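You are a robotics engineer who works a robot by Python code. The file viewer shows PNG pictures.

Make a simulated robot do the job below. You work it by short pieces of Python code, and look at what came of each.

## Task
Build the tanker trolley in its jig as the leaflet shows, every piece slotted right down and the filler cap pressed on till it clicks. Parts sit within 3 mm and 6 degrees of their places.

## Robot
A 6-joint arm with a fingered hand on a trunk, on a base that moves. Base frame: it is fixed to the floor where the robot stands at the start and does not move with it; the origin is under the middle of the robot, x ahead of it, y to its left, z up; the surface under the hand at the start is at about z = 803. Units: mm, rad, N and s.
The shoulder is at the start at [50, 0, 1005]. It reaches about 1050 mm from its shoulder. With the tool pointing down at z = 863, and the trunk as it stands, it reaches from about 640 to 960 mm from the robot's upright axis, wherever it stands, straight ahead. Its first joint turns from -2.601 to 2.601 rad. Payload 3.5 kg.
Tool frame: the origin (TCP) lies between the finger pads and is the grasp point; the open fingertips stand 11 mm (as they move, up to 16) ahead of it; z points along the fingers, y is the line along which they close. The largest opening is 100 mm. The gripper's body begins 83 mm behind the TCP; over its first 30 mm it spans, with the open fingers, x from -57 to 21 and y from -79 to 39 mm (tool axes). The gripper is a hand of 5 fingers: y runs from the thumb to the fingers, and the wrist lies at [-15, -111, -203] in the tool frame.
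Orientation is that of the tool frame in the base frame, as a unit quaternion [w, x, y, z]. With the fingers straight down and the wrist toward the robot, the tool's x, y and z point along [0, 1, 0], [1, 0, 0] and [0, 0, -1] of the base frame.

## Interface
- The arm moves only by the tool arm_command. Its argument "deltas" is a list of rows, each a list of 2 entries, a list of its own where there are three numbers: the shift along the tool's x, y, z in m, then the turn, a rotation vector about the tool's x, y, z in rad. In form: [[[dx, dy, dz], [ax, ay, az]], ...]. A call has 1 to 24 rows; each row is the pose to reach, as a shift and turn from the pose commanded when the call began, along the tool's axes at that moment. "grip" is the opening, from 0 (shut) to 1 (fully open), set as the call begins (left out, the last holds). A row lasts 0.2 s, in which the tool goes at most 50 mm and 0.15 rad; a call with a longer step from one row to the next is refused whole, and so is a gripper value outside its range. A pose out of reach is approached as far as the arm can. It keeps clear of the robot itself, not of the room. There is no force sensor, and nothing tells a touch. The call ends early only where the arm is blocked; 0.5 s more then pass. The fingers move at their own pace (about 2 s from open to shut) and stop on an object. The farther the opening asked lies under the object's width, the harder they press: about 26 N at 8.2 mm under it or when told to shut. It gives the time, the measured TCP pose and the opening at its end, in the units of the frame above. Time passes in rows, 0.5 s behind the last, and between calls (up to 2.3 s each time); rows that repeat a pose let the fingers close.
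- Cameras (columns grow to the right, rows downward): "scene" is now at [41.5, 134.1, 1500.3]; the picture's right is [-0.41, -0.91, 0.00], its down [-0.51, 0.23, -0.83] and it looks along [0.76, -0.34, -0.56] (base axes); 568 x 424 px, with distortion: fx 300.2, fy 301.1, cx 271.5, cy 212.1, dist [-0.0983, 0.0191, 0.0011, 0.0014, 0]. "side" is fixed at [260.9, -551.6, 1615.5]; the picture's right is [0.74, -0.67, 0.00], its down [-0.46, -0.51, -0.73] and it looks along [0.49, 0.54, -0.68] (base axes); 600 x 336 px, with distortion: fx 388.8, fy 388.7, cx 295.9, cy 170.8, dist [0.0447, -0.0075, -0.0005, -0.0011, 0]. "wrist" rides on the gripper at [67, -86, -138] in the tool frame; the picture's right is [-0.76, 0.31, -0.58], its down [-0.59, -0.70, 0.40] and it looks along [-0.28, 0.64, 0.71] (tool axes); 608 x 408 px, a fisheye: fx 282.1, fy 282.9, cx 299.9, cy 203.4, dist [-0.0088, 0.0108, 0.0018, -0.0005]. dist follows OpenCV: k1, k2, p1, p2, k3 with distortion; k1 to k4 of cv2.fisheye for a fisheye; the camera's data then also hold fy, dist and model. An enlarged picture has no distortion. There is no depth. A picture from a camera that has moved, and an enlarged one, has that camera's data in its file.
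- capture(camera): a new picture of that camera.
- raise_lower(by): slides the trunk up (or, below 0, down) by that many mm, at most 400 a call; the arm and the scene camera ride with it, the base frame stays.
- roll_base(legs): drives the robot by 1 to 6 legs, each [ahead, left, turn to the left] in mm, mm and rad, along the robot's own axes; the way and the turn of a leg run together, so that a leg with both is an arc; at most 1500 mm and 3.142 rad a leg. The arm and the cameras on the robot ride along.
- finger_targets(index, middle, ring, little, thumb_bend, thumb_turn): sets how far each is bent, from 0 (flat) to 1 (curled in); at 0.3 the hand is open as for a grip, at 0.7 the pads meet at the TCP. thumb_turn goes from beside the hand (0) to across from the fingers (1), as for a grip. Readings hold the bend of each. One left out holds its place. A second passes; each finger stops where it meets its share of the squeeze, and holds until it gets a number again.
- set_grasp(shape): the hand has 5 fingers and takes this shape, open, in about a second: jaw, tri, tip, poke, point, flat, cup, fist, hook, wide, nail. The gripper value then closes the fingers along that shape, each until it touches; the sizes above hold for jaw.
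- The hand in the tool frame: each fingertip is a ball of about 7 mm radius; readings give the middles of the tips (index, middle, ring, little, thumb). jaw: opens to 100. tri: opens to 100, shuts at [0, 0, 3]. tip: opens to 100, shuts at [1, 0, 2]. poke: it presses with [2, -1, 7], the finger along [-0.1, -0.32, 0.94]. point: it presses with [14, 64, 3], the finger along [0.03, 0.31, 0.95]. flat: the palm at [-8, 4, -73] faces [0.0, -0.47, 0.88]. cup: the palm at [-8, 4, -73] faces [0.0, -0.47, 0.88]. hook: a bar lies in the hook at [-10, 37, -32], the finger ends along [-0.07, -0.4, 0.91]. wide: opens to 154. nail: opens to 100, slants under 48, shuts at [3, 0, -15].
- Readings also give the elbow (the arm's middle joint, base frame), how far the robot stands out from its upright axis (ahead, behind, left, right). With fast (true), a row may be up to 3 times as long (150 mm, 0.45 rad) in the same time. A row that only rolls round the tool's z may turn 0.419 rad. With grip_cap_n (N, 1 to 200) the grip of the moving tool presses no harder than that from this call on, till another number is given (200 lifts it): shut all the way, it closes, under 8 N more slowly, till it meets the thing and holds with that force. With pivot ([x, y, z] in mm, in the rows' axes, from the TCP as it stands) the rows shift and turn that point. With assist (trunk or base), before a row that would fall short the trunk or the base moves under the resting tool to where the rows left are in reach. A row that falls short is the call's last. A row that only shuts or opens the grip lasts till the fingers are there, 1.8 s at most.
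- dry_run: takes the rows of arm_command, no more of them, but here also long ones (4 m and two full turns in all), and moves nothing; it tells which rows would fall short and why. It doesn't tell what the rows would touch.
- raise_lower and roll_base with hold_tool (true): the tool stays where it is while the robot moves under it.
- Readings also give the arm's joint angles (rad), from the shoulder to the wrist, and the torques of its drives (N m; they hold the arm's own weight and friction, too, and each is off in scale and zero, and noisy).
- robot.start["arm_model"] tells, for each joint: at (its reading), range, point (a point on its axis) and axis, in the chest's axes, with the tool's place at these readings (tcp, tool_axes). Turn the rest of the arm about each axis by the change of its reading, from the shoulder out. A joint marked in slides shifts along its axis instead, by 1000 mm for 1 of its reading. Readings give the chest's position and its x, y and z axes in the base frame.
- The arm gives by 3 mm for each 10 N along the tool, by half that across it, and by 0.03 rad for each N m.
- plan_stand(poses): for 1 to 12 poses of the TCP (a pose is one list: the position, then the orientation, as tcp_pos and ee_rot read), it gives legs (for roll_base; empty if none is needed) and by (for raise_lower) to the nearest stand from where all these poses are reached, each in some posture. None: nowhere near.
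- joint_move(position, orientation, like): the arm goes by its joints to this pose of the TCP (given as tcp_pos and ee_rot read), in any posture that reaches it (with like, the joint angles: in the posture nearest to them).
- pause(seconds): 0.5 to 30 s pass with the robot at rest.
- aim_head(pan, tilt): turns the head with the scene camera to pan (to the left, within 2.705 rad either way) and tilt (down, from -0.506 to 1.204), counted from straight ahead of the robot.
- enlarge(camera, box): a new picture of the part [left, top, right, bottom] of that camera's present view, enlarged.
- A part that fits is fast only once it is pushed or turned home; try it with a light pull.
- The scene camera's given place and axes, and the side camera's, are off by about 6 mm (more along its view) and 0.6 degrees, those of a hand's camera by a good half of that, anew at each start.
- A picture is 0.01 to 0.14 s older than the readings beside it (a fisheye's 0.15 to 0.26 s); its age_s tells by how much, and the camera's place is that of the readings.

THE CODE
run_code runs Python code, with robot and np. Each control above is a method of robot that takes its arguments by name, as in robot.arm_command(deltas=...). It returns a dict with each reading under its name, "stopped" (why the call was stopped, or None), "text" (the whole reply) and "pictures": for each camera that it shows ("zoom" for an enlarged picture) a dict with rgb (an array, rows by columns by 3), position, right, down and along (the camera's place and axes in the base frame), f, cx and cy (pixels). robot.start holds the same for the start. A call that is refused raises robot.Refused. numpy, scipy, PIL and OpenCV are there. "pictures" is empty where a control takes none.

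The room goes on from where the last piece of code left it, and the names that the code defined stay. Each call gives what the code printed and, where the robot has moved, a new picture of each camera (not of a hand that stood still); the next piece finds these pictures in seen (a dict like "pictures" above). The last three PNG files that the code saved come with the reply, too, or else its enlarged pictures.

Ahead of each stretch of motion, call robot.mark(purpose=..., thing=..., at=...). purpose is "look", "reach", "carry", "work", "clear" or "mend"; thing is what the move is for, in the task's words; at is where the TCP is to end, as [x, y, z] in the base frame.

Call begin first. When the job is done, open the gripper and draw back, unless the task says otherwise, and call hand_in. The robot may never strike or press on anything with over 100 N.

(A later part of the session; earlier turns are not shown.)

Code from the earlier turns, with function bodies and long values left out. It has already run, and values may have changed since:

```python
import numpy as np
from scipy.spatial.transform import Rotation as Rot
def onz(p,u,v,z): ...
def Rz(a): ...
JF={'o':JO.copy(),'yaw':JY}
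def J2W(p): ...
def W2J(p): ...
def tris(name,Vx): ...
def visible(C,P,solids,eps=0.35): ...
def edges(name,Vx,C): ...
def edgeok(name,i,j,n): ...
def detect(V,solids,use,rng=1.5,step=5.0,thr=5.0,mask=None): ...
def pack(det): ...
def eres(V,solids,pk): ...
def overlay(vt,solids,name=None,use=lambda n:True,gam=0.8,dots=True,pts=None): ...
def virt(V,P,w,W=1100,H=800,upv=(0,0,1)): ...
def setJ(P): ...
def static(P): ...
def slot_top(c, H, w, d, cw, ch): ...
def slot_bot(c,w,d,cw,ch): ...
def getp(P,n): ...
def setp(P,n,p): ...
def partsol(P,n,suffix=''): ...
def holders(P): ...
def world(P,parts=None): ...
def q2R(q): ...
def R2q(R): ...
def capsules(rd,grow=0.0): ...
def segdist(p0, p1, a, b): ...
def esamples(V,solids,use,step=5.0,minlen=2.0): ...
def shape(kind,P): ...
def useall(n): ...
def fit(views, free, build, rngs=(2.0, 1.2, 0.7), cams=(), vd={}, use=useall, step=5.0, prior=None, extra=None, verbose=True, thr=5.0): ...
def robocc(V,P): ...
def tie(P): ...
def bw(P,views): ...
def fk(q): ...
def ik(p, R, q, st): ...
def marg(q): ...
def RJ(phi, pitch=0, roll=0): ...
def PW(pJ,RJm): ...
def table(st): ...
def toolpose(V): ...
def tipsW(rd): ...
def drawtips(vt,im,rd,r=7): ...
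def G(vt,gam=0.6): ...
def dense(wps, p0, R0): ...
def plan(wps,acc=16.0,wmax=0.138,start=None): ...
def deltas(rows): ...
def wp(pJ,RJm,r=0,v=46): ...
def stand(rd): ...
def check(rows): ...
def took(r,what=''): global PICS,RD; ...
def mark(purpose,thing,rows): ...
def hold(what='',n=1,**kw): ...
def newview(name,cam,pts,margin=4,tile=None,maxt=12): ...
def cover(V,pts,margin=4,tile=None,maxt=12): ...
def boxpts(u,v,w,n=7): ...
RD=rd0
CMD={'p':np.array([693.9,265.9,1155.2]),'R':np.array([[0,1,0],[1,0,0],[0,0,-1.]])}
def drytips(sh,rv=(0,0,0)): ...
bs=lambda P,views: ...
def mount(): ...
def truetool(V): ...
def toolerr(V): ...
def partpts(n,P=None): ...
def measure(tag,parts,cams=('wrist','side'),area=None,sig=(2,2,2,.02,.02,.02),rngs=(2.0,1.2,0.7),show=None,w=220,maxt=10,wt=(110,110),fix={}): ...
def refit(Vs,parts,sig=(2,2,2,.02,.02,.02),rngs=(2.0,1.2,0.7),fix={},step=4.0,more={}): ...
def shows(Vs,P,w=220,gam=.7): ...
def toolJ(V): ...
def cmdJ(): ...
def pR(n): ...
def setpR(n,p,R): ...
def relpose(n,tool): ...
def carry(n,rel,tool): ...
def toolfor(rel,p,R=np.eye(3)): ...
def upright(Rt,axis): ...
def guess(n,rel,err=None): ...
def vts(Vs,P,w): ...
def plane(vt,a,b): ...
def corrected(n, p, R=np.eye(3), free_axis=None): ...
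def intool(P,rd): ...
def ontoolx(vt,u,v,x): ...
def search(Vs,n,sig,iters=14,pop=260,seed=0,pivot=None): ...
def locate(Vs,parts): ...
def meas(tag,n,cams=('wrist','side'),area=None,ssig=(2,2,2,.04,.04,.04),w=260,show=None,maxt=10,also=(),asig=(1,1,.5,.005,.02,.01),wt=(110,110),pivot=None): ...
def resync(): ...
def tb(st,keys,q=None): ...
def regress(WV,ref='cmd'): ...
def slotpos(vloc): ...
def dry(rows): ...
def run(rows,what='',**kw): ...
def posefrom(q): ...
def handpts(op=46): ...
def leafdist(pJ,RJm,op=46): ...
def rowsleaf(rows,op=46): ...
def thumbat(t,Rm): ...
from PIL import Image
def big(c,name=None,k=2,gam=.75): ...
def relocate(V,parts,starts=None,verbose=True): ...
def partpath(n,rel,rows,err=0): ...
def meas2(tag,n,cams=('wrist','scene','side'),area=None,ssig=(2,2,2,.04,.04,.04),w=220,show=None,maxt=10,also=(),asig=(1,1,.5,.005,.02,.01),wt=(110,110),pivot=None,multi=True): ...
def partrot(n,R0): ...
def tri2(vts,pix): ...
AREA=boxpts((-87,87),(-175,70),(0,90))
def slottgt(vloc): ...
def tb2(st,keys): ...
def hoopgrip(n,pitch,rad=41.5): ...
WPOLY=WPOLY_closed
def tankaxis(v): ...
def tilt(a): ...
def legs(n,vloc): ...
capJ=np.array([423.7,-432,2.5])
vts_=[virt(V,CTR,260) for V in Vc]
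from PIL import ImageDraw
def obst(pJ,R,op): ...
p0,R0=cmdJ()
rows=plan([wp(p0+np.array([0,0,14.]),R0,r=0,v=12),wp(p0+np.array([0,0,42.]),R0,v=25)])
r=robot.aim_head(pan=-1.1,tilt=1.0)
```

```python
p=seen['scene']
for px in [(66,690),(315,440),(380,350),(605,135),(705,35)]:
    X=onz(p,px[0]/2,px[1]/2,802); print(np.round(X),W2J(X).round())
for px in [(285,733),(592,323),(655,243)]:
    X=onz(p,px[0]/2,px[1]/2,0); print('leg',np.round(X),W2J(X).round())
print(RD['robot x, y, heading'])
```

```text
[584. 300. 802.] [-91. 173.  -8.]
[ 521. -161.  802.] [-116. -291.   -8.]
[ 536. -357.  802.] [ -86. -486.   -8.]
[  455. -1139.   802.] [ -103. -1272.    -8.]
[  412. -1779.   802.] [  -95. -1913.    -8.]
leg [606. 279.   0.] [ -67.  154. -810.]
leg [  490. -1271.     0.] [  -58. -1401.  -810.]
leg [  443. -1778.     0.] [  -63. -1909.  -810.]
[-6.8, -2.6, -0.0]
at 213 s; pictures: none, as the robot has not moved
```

```python
leg=[127,-297,0]
robot.mark(purpose='reach',thing='filler cap',at=[float(CMD['p'][0]+leg[0]),float(CMD['p'][1]+leg[1]),float(CMD['p'][2])])
c0=np.array(RD['chest position']); r=robot.roll_base(legs=[leg]); CMD['p']+=np.r_[np.array(r['chest position'])[:2]-c0[:2],0]; took(r,'roll')
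print(r['stopped'],r['robot x, y, heading'])
r=robot.aim_head(pan=0.1,tilt=0.68); took(r,'head')
ps,Rs=resync(); CMD['R']=Rs; ps,Rs=resync(); CMD['p'],CMD['R']=ps,Rs
print(cmdJ(),RD['robot x, y, heading'],RD['chest position'])
```

```text
roll t 215.1 stopped None | J [ 147.9 -430.1  197.1] err [-0.5 -2.5 -0.4] [ 0.0001 -0.0003  0.0025] grip 22.7 chest z 1133.2
   tips [[7.6, 18.5, 3.5], [-9.5, 19.9, 3.8], [-23.1, -16.0, -40.1], [-32.9, -15.3, -49.1], [-0.1, -19.8, 3.5]] 
   torq [0.31, 17.37, -0.4, 3.97, -0.7, -0.13, 0.01] q [-0.15, 1.702, 0.0, 0.12, -0.637, -1.77, 1.632]
None [125.1, -302.4, -0.004]
head t 216.9 stopped None | J [ 147.8 -429.8  197.3] err [-0.7 -2.2 -0.2] [ 0.0001 -0.0003  0.0025] grip 22.7 chest z 1133.2
   tips [[7.6, 18.5, 3.5], [-9.5, 19.9, 3.8], [-23.1, -16.0, -40.1], [-32.9, -15.3, -49.1], [-0.1, -19.8, 3.5]] 
   torq [0.16, 16.93, -0.57, 3.55, -0.69, -0.01, 0.02] q [-0.15, 1.702, 0.0, 0.12, -0.637, -1.77, 1.632]
resync shift [ 1.13 -1.35 -0.14] [0.0005 0.0005 0.0008]
resync shift [ 1.13 -1.34 -0.15] [0. 0. 0.]
(array([ 149.68392525, -428.8274569 ,  197.29457072]), array([[ 0.99800064,  0.06289915,  0.00619785],
       [ 0.06280132, -0.99791505,  0.01488467],
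       [ 0.00712117, -0.01446568, -0.99987001]])) [125.0, -302.1, -0.004] [120.0, -298.2, 1133.2]
at 217 s; pictures: scene, wrist, side
```

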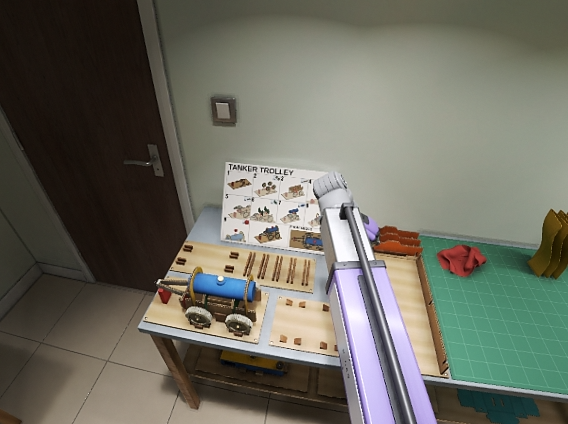

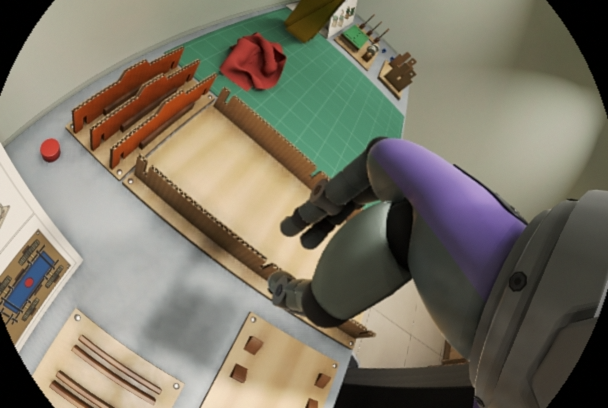

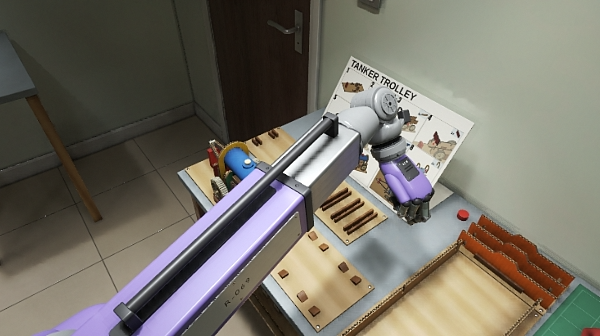

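```python
Vs=meas2('n1','hoop2',cams=('scene',),area=AREA,ssig=None,also=('hoop1','tank'),w=330,show=J2W(np.array([0,-40,80.])))
import shutil; shutil.copy('a.png','d.png')
print([ (n,pR(n)[0].round(1).tolist(),Rot.from_matrix(pR(n)[1]).as_rotvec().round(3).tolist()) for n in ('hoop1','hoop2','tank')])
```

```text
n1_scene n 3060 med|r| 0.44 in 0.85 d [-0.9105  1.3424  0.3695 -0.0002 -0.0006  0.0002]
hoop2 [   1.02 -136.68   58.68] [-0.0035  0.0049  0.0036] sd [1.23, 0.39, 1.6, 0.0031, 0.0152, 0.002] [166]
hoop1 [-0.71 17.94 58.29] [-0.0057  0.0166 -0.0019] sd [0.54, 0.32, 0.46, 0.003, 0.0082, 0.0024] [168]
tank [  1.04 -59.12  71.11] [-0.017  -0.022   1.5764] sd [0.28, 0.19, 0.36, 0.0027, 0.0033, 0.0019] [256]
[('hoop1', [-0.7, 17.9, 58.3], [-0.006, 0.017, -0.002]), ('hoop2', [1.0, -136.7, 58.7], [-0.003, 0.005, 0.004]), ('tank', [1.0, -59.1, 71.1], [-0.017, -0.022, 1.576])]
at 217 s; pictures: a.png, d.png
```

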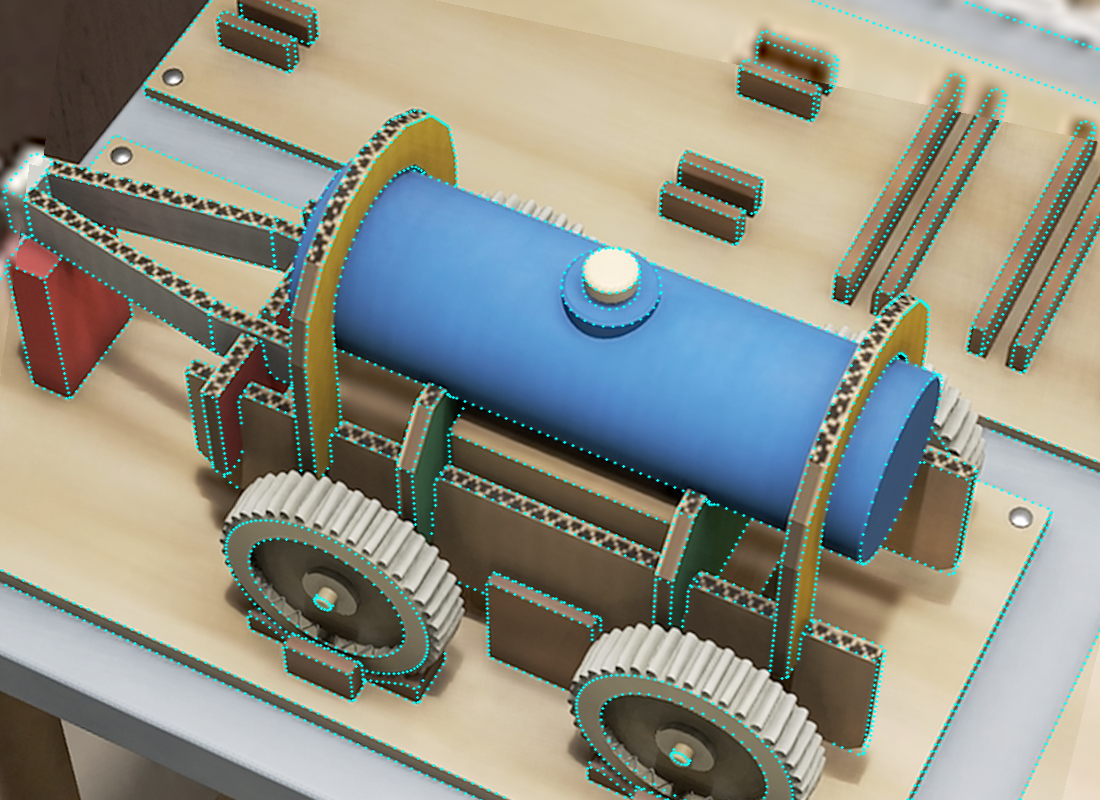

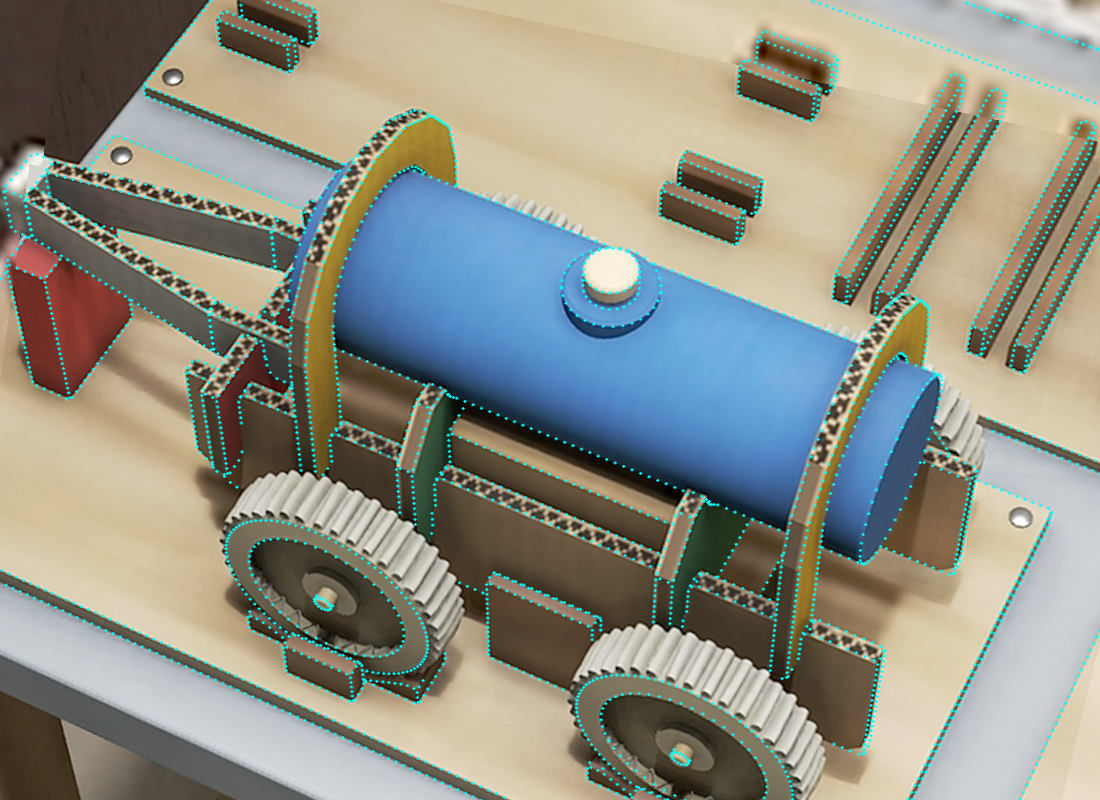

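```python
RG=RJ(32,-10,0); capT=np.array([-0.9,0.9,3.5])
pG=np.array([423.7,-432,1.2])-RG@capT; print(pG)
p0,R0=cmdJ()
rows=plan([wp(np.array([300,-432,160.]),RJ(-10,-6,0),r=60),wp(pG+np.array([-8,2,85.]),RG,r=30,v=36),wp(pG+np.array([0,0,36.]),RG,v=22)])
rows+=[rows[-1]]*2
print(len(rows),dry(rows)); check(rows)
for p,R in rows:
    pj=W2J(p); Rj=Rz(JF['yaw']).T@R; print(pj.round(0),round(np.degrees(np.arctan2(Rj[1,1],Rj[0,1]))),float(leafdist(pj,Rj,42)[0]),obst(pj,Rj,42))
```

```text
[ 422.14500667 -431.20986241    4.49054378]
22 every row is in reach
rows 22 joint margins [2.405 0.708 0.04  2.216 0.247 1.384]
[ 152. -429.  197.] -85 210.4 (143.1, [-9.0, 28.0, 4.0], 243.6)
[ 160. -429.  195.] -81 207.5 (141.2, [-9.0, 28.0, 4.0], 242.1)
[ 173. -429.  192.] -75 195.3 (138.2, [-9.0, 28.0, 4.0], 240.2)
[ 188. -430.  188.] -67 178.6 (134.8, [-9.0, 28.0, 4.0], 238.8)
[ 203. -430.  184.] -59 162.2 (131.4, [-9.0, 28.0, 4.0], 238.2)
[ 218. -430.  180.] -51 146.1 (128.1, [-9.0, 28.0, 4.0], 228.0)
[ 234. -431.  176.] -44 130.5 (124.9, [-9.0, 28.0, 4.0], 210.1)
[ 249. -431.  173.] -36 115.4 (121.7, [-9.0, 28.0, 4.0], 190.2)
[ 263. -431.  168.] -28 101.0 (118.4, [-9.0, 28.0, 4.0], 170.9)
[ 277. -431.  164.] -21 87.5 (114.7, [-9.0, 28.0, 4.0], 152.9)
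[ 291. -431.  159.] -13 75.1 (111.0, [-9.0, 28.0, 4.0], 136.3)
[ 311. -431.  150.] -5 60.6 (100.9, [-9.0, 28.0, 4.0], 114.7)
[ 333. -431.  139.] 2 45.6 (92.2, [-9.0, 28.0, 4.0], 91.5)
[ 355. -431.  126.] 10 35.0 (81.7, [-9.0, 28.0, 4.0], 70.4)
[ 376. -430.  113.] 18 26.1 (67.1, [0.0, -30.0, 2.0], 50.8)
[ 395. -430.  101.] 26 25.1 (56.2, [0.0, -30.0, 2.0], 33.3)
[ 405. -430.   91.] 32 28.3 (45.2, [0.0, -30.0, 2.0], 26.1)
[ 417. -430.   68.] 32 33.5 (28.0, [0.0, -30.0, 2.0], 14.1)
[ 421. -431.   48.] 32 40.3 (19.7, [0.0, -34.0, -6.0], 10.4)
[ 422. -431.   40.] 32 43.4 (17.3, [0.0, -37.0, -11.0], 9.1)
[ 422. -431.   40.] 32 43.4 (17.3, [0.0, -37.0, -11.0], 9.1)
[ 422. -431.   40.] 32 43.4 (17.3, [0.0, -37.0, -11.0], 9.1)
at 217 s; pictures: scene, wrist, side
```

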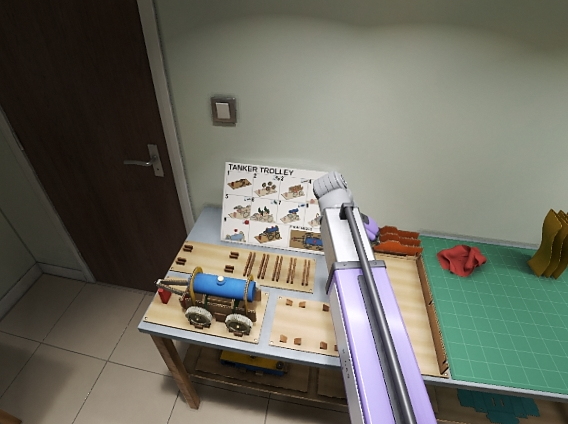

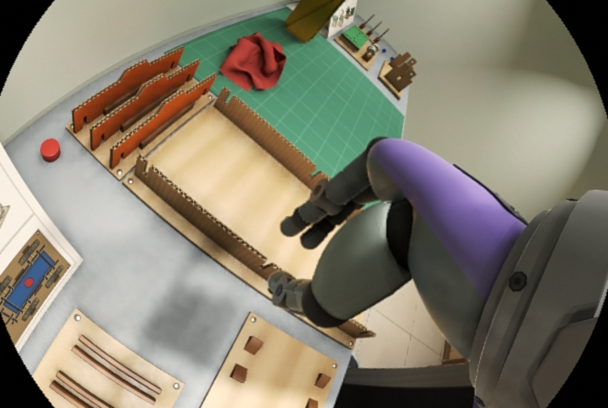

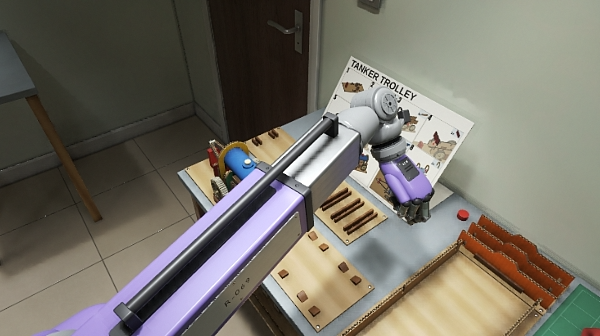

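```python
rows=plan([wp(np.array([305,-445,155.]),RJ(5,-8,0),r=60),wp(pG+np.array([-12,-4,82.]),RG,r=30,v=36),wp(pG+np.array([-2,0,36.]),RG,v=22)])
rows+=[rows[-1]]*2
print(len(rows),rowsleaf(rows,42),min(obst(W2J(p),Rz(JF['yaw']).T@R,42) for p,R in rows))
assert len(rows)<=24 and rowsleaf(rows,42)[0]>25
mark('reach','filler cap',J2W(pG)); run(rows,'hover cap',grip=0.42)
big('wrist','a.png'); big('side','b.png')
```

```text
22 (np.float64(30.0), [9.0, 29.0, -83.0]) (17.3, [0.0, -37.0, -11.0], 11.1)
hover cap t 222.0 stopped None | J [ 420.2 -432.    40. ] err [ 0.  -0.8 -0.5] [-0.0017  0.0041 -0.001 ] grip 41.8 chest z 1133.2
   tips [[9.5, 28.5, 4.0], [-9.1, 27.9, 3.8], [-23.1, -16.0, -40.1], [-32.9, -15.3, -49.1], [0.5, -29.1, 3.0]] 
   torq [0.53, 22.3, -0.47, -2.32, 0.49, 0.64, 0.03] q [0.098, 1.468, 0.0, 0.293, 0.279, -0.852, -0.749]
at 222 s; pictures: scene, wrist, side, a.png, b.png
```

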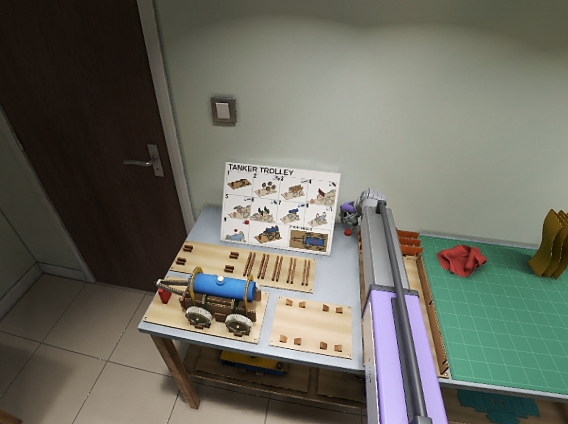

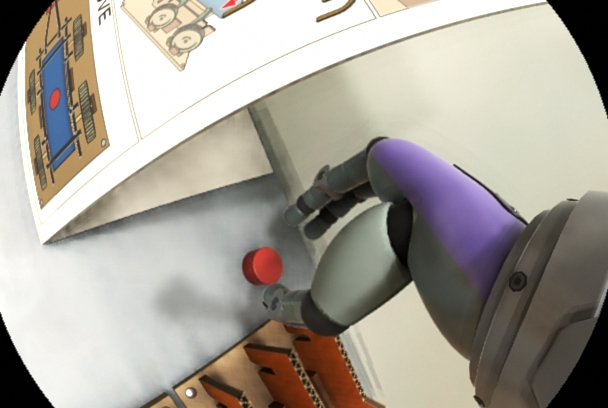

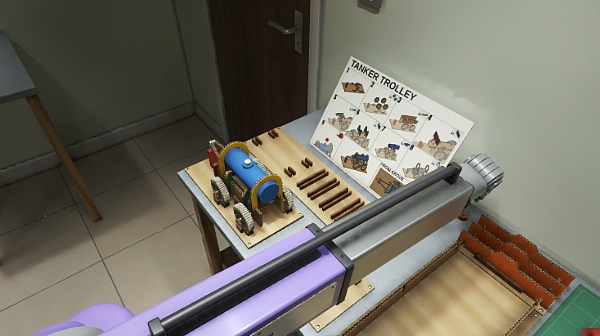

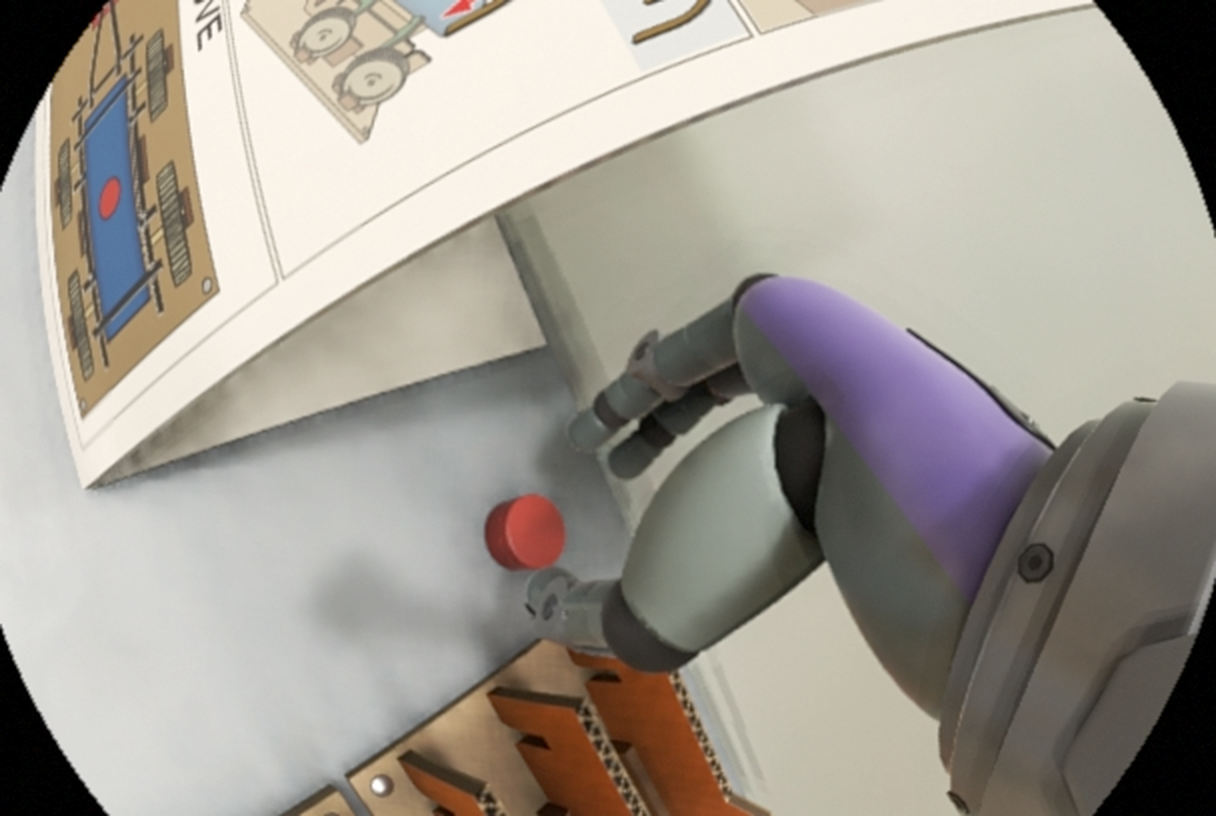

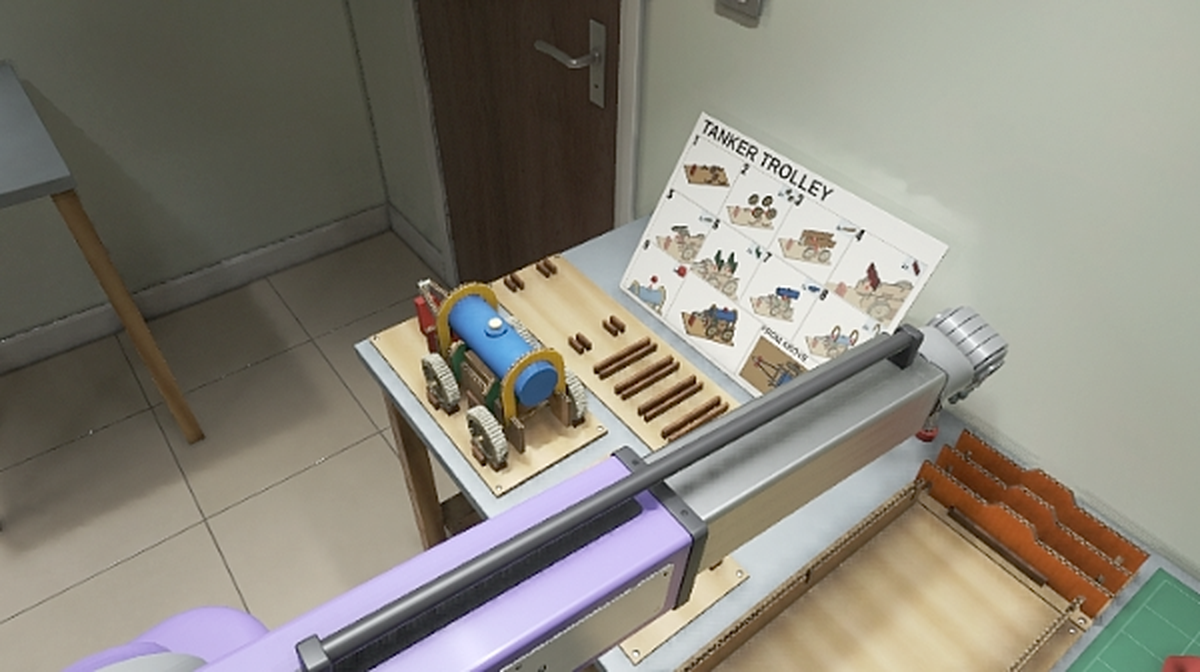

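```python
cap0=pR('cap'); 
ACAP=boxpts((280,470),(-480,-330),(-9,60))
Vs=meas2('cp1','cap',cams=('wrist','scene'),area=ACAP,ssig=None,w=170,show=J2W(np.array([415,-425,15.])),multi=True)
tl=toolJ(Vs[0]); print('true tool',tl[0].round(1),'cmd',cmdJ()[0].round(1),Rot.from_matrix(tl[1]@cmdJ()[1].T).as_rotvec().round(4))
print('cap',pR('cap')[0].round(1),'rel',relpose('cap',tl)[0].round(1), 'cap rel. in J',(pR('cap')[0]-tl[0]).round(1))
```

```text
cp1_wrist n 193 med|r| 0.16 in 0.97 d [-3.0627 -4.5609 -1.979  -0.0021  0.0013  0.0001]
cp1_scene n 443 med|r| 0.12 in 0.99 d [-0.0086  0.2281  0.0234  0.0006  0.0001  0.0005]
cap [ 423.66 -431.84   -8.66] [0.0008 0.0082 0.    ] sd [0.57, 0.2, 0.58, 0.0093, 0.0108, 0.0] [45, 51]
true tool [ 418.44 -425.52   40.38] minus cmd [-1.71  5.69 -0.11] [-0.0008  0.0017 -0.0056]
true tool [ 418.4 -425.5   40.4] cmd [ 420.1 -431.2   40.5] [-0.0008  0.0017 -0.0056]
cap [ 423.7 -431.8   -8.7] rel [ 0.5  1.2 49.7] cap rel. in J [  5.2  -6.3 -49. ]
at 222 s; pictures: a.png, b.png
```

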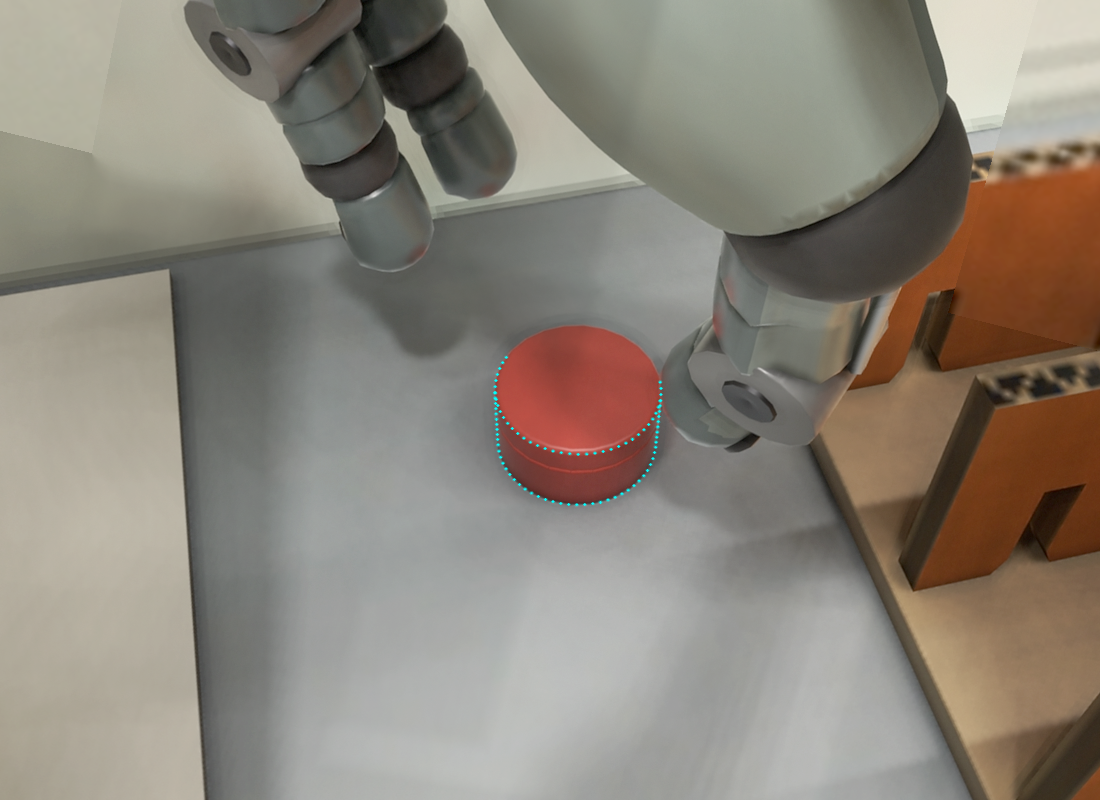

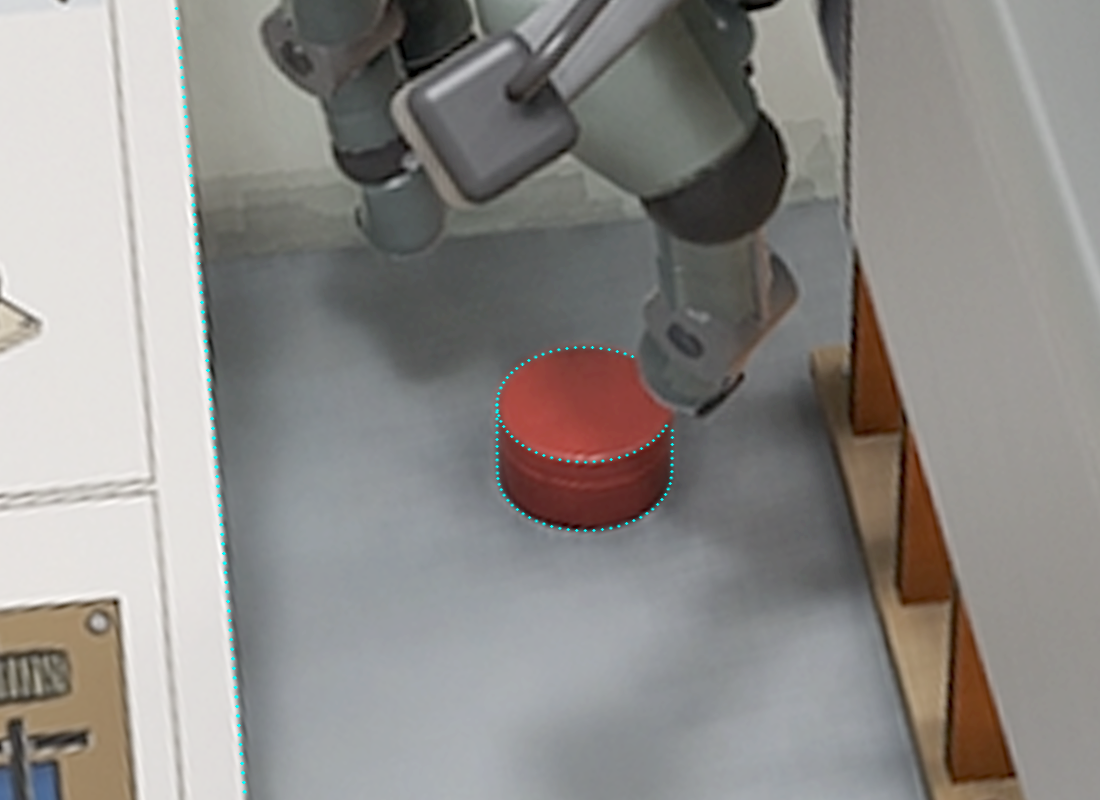

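```python
Vside=newview('cp1_side','side',boxpts((390,460),(-470,-400),(-9,70)),maxt=4,margin=8)
def tipdraw(V,ctr,w,name,tools):
    vt=virt(V,J2W(np.array(ctr,float)),w)
    im=Image.fromarray(np.asarray(vt.img).astype(np.uint8)) if not isinstance(vt.img,Image.Image) else vt.img.copy()
    d=ImageDraw.Draw(im)
    for (p,R),c in tools:
        for t in np.array(RD['fingertips'])[[0,1,4]]:
            P=J2W(p+R@t); x,y=np.ravel(vt.proj(P)); rr=np.linalg.norm(np.ravel(vt.proj(P+7*V.pose()[1][0]))-[x,y]); d.ellipse([x-rr,y-rr,x+rr,y+rr],outline=c)
    im.save(name)
tools=[(tl,'cyan'),(cmdJ(),'yellow')]
tipdraw(Vs[0],(420,-428,25),130,'a.png',tools[:1]); tipdraw(Vs[1],(420,-428,25),130,'b.png',tools); tipdraw(Vside,(420,-428,25),130,'c.png',tools)
```

```text
at 222 s; pictures: a.png, b.png, c.png
```

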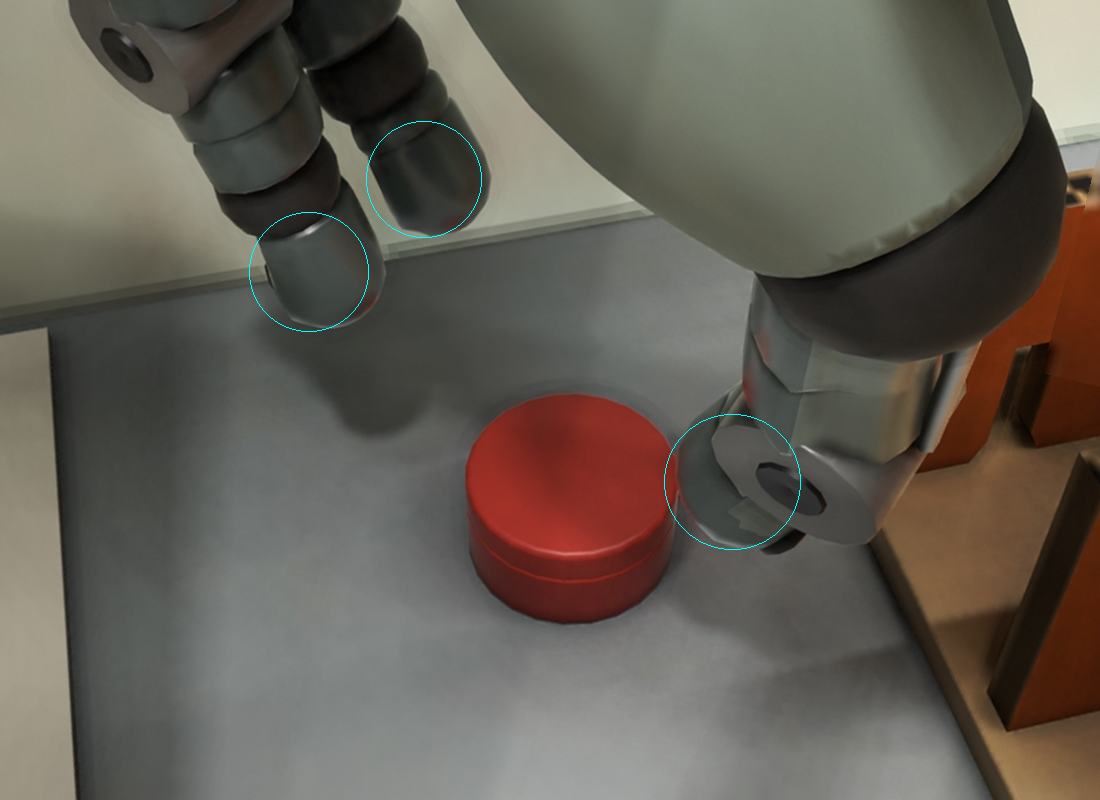

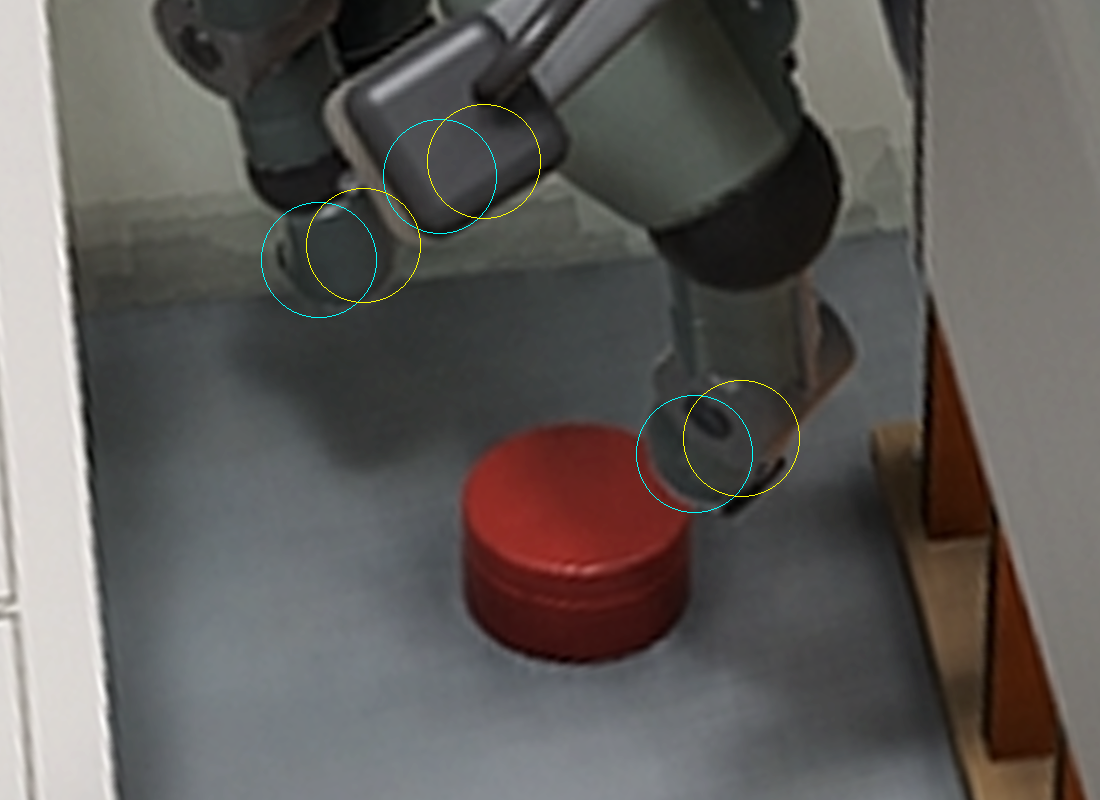

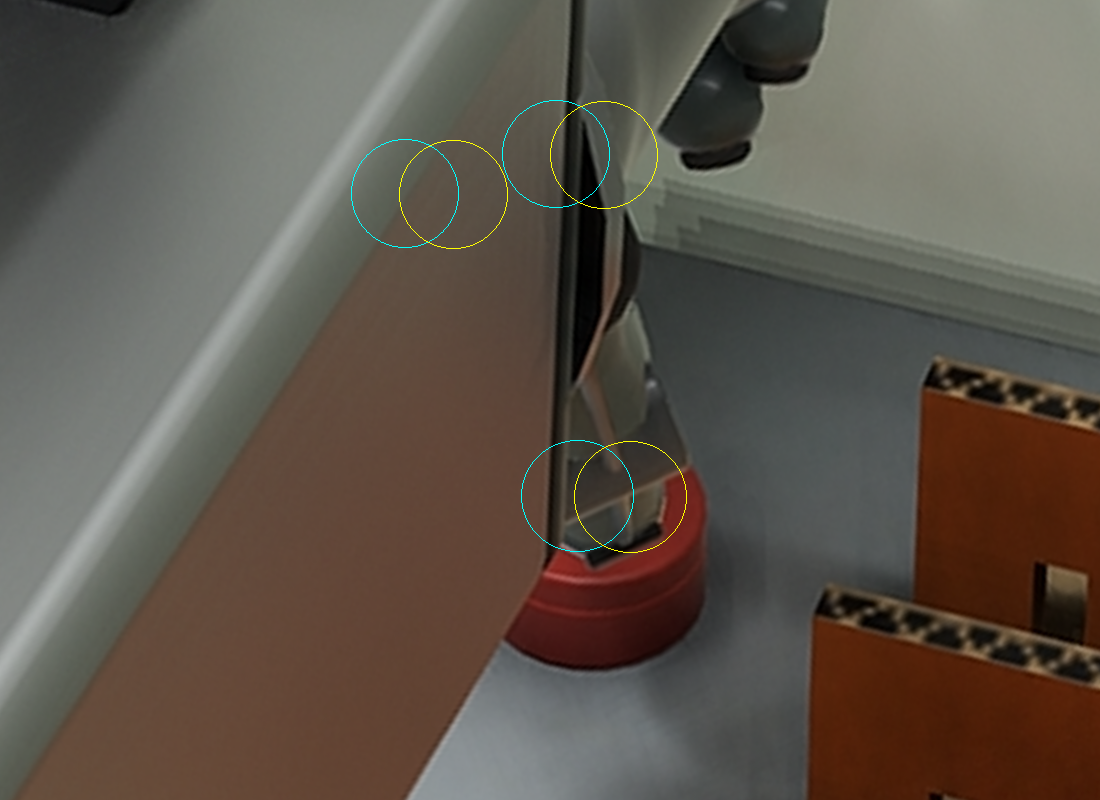

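```python
off=np.array([-1.2,4.0,-0.3]); pGc=pG-off
rows=plan([wp(pGc+np.array([0,0,16.]),RG,r=5,v=14),wp(pGc,RG,v=9)]); rows+=[rows[-1]]*2
print([W2J(p).round(1).tolist() for p,R in rows])
run(rows,'down to cap')
setpR('cap',*cap0)
Vs=meas2('cp2','cap',cams=('wrist','scene'),area=ACAP,ssig=None,w=130,show=J2W(np.array([420,-430,10.])),multi=True)
tl=toolJ(Vs[0]); print('cap',pR('cap')[0].round(1),'rel',relpose('cap',tl)[0].round(1), 'cap rel. in J',(pR('cap')[0]-tl[0]).round(1))
pc,Rc=cmdJ(); tools=[(tl,'cyan'),((pc+off,Rc),'yellow')]
tipdraw(Vs[0],(420,-430,10),130,'c.png',tools[:1]); tipdraw(Vs[1],(420,-430,10),130,'b.png',tools)
```

```text
[[421.3, -432.7, 33.1], [423.2, -435.0, 20.4], [423.3, -435.2, 11.1], [423.3, -435.2, 4.8], [423.3, -435.2, 4.8], [423.3, -435.2, 4.8]]
down to cap t 223.3 stopped None | J [ 422.5 -434.1    4.5] err [-0.8  1.1 -0.3] [-0.0006  0.0011 -0.0052] grip 41.8 chest z 1133.3
   tips [[9.5, 28.5, 4.0], [-9.1, 27.9, 3.8], [-23.1, -16.0, -40.1], [-32.9, -15.3, -49.1], [0.5, -29.1, 3.0]] 
   torq [0.05, 23.01, -0.59, -3.8, 0.38, 0.64, 0.07] q [0.103, 1.422, 0.0, 0.3, 0.295, -0.81, -0.771]
cp2_wrist n 38 med|r| 0.17 in 1.0 d [-1.8773 -3.3294 -1.9256 -0.0023  0.0018 -0.0007]
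cp2_scene n 398 med|r| 0.13 in 0.99 d [0.0133 0.231  0.0316 0.0005 0.0001 0.0005]
cap [ 423.79 -432.2    -8.78] [-0.0017  0.0021  0.    ] sd [1.46, 0.79, 1.36, 0.0281, 0.029, 0.0] [8, 6]
true tool [ 421.36 -429.57    5.9 ] minus cmd [-1.99  5.64  1.11] [-0.0003  0.0025 -0.0031]
cap [ 423.8 -432.2   -8.8] rel [-0.9  0.7 15.1] cap rel. in J [  2.4  -2.6 -14.7]
at 223 s; pictures: scene, wrist, side, a.png, c.png, b.png
```

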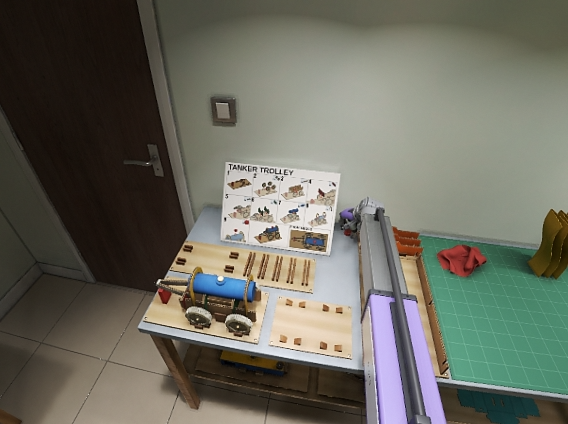

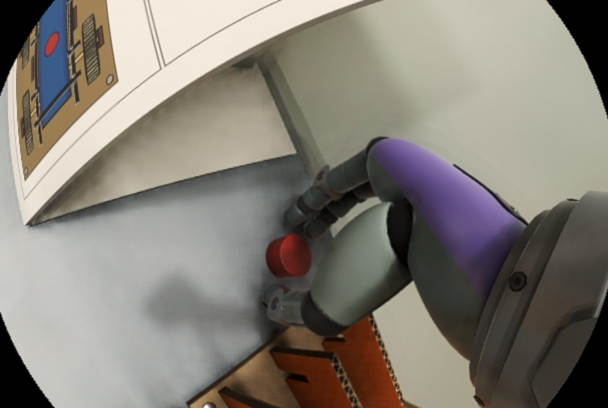

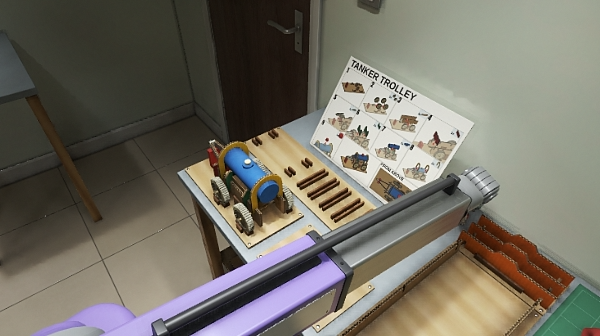

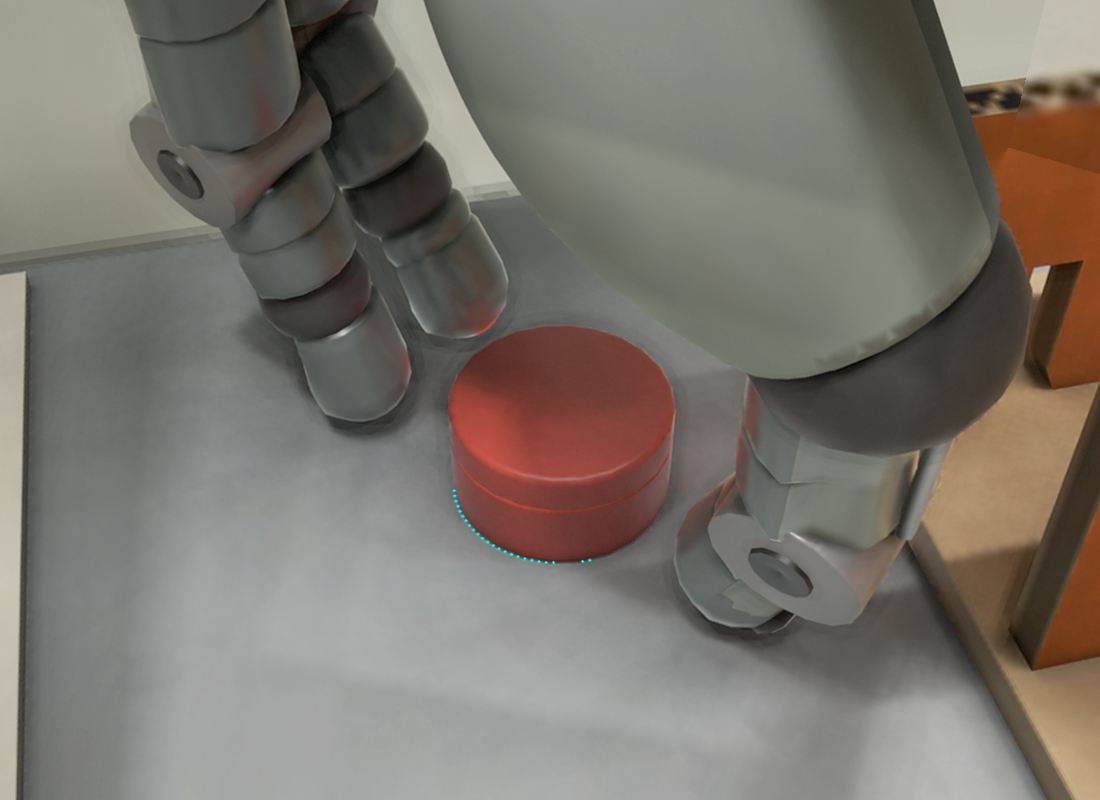

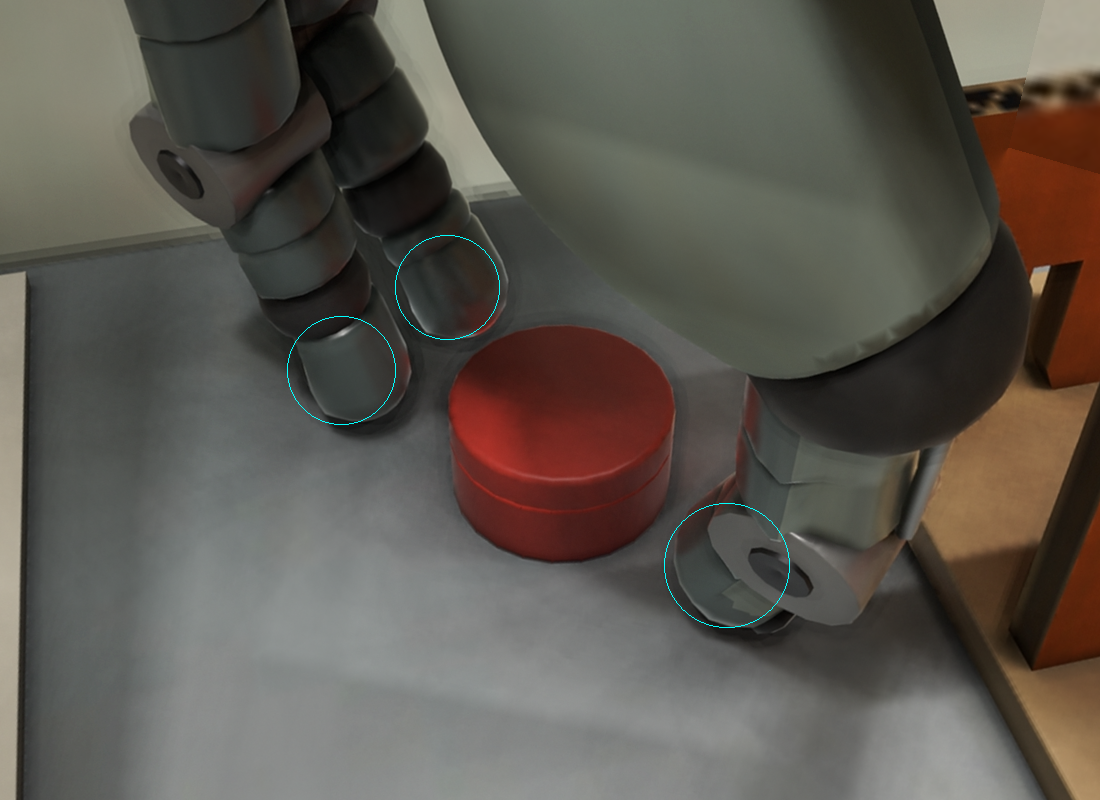

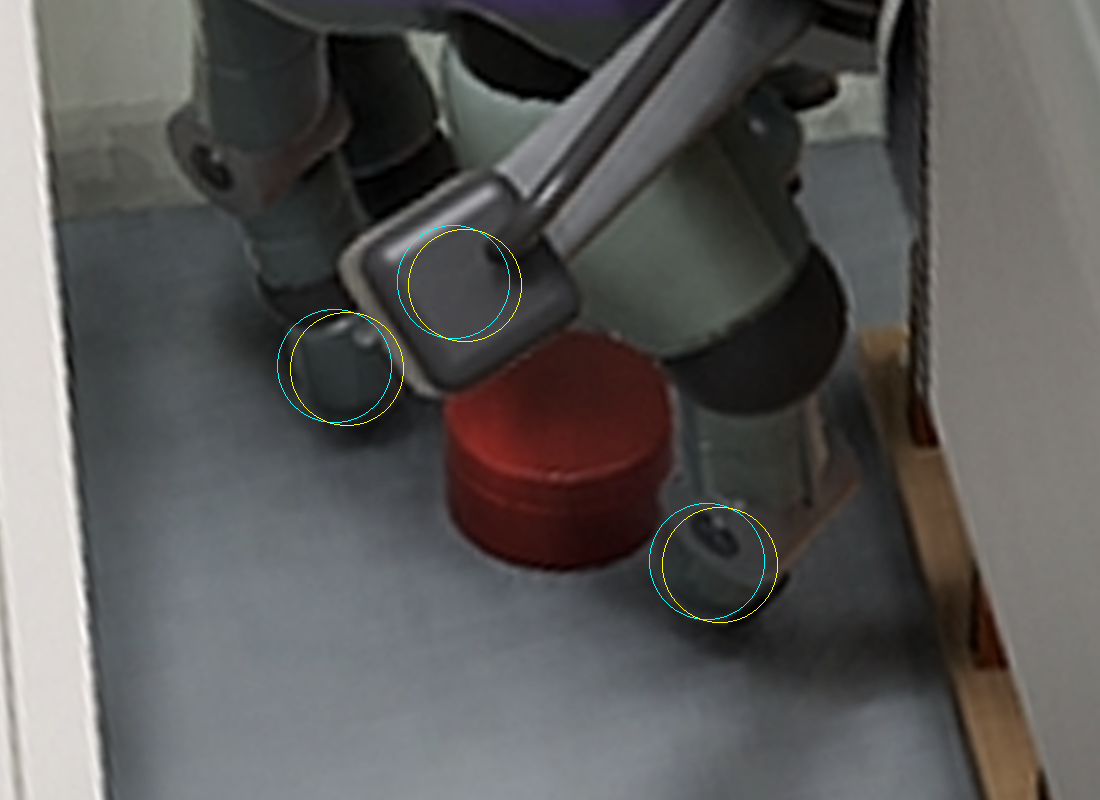

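```python
hold('close on cap',n=7,grip=0.0,grip_cap_n=20)
WP_old=WPOLY
V=newview('cp3_wrist','wrist',boxpts((395,450),(-460,-405),(-9,20)),tile=(110,110),maxt=4,margin=8); V.d=Vs[0].d.copy()
vt=virt(V,J2W(np.array([423,-432,3.])),90); im=Image.fromarray(np.asarray(vt.img).astype(np.uint8)) if not isinstance(vt.img,Image.Image) else vt.img.copy(); im.save('a.png')
```

```text
close on cap t 225.8 stopped None | J [ 422.5 -434.1    4.8] err [-0.8  1.1 -0. ] [-0.0007  0.0012 -0.0035] grip 18.8 chest z 1133.3
   tips [[8.9, 13.3, 3.4], [-8.8, 16.7, 3.9], [-23.2, -19.4, -53.4], [-30.2, -17.0, -61.7], [0.2, -19.2, 3.2]] 
   torq [0.26, 22.37, -0.5, -3.06, 0.41, 0.62, 0.09] q [0.103, 1.422, 0.0, 0.3, 0.295, -0.81, -0.771]
at 226 s; pictures: scene, wrist, side, a.png
```

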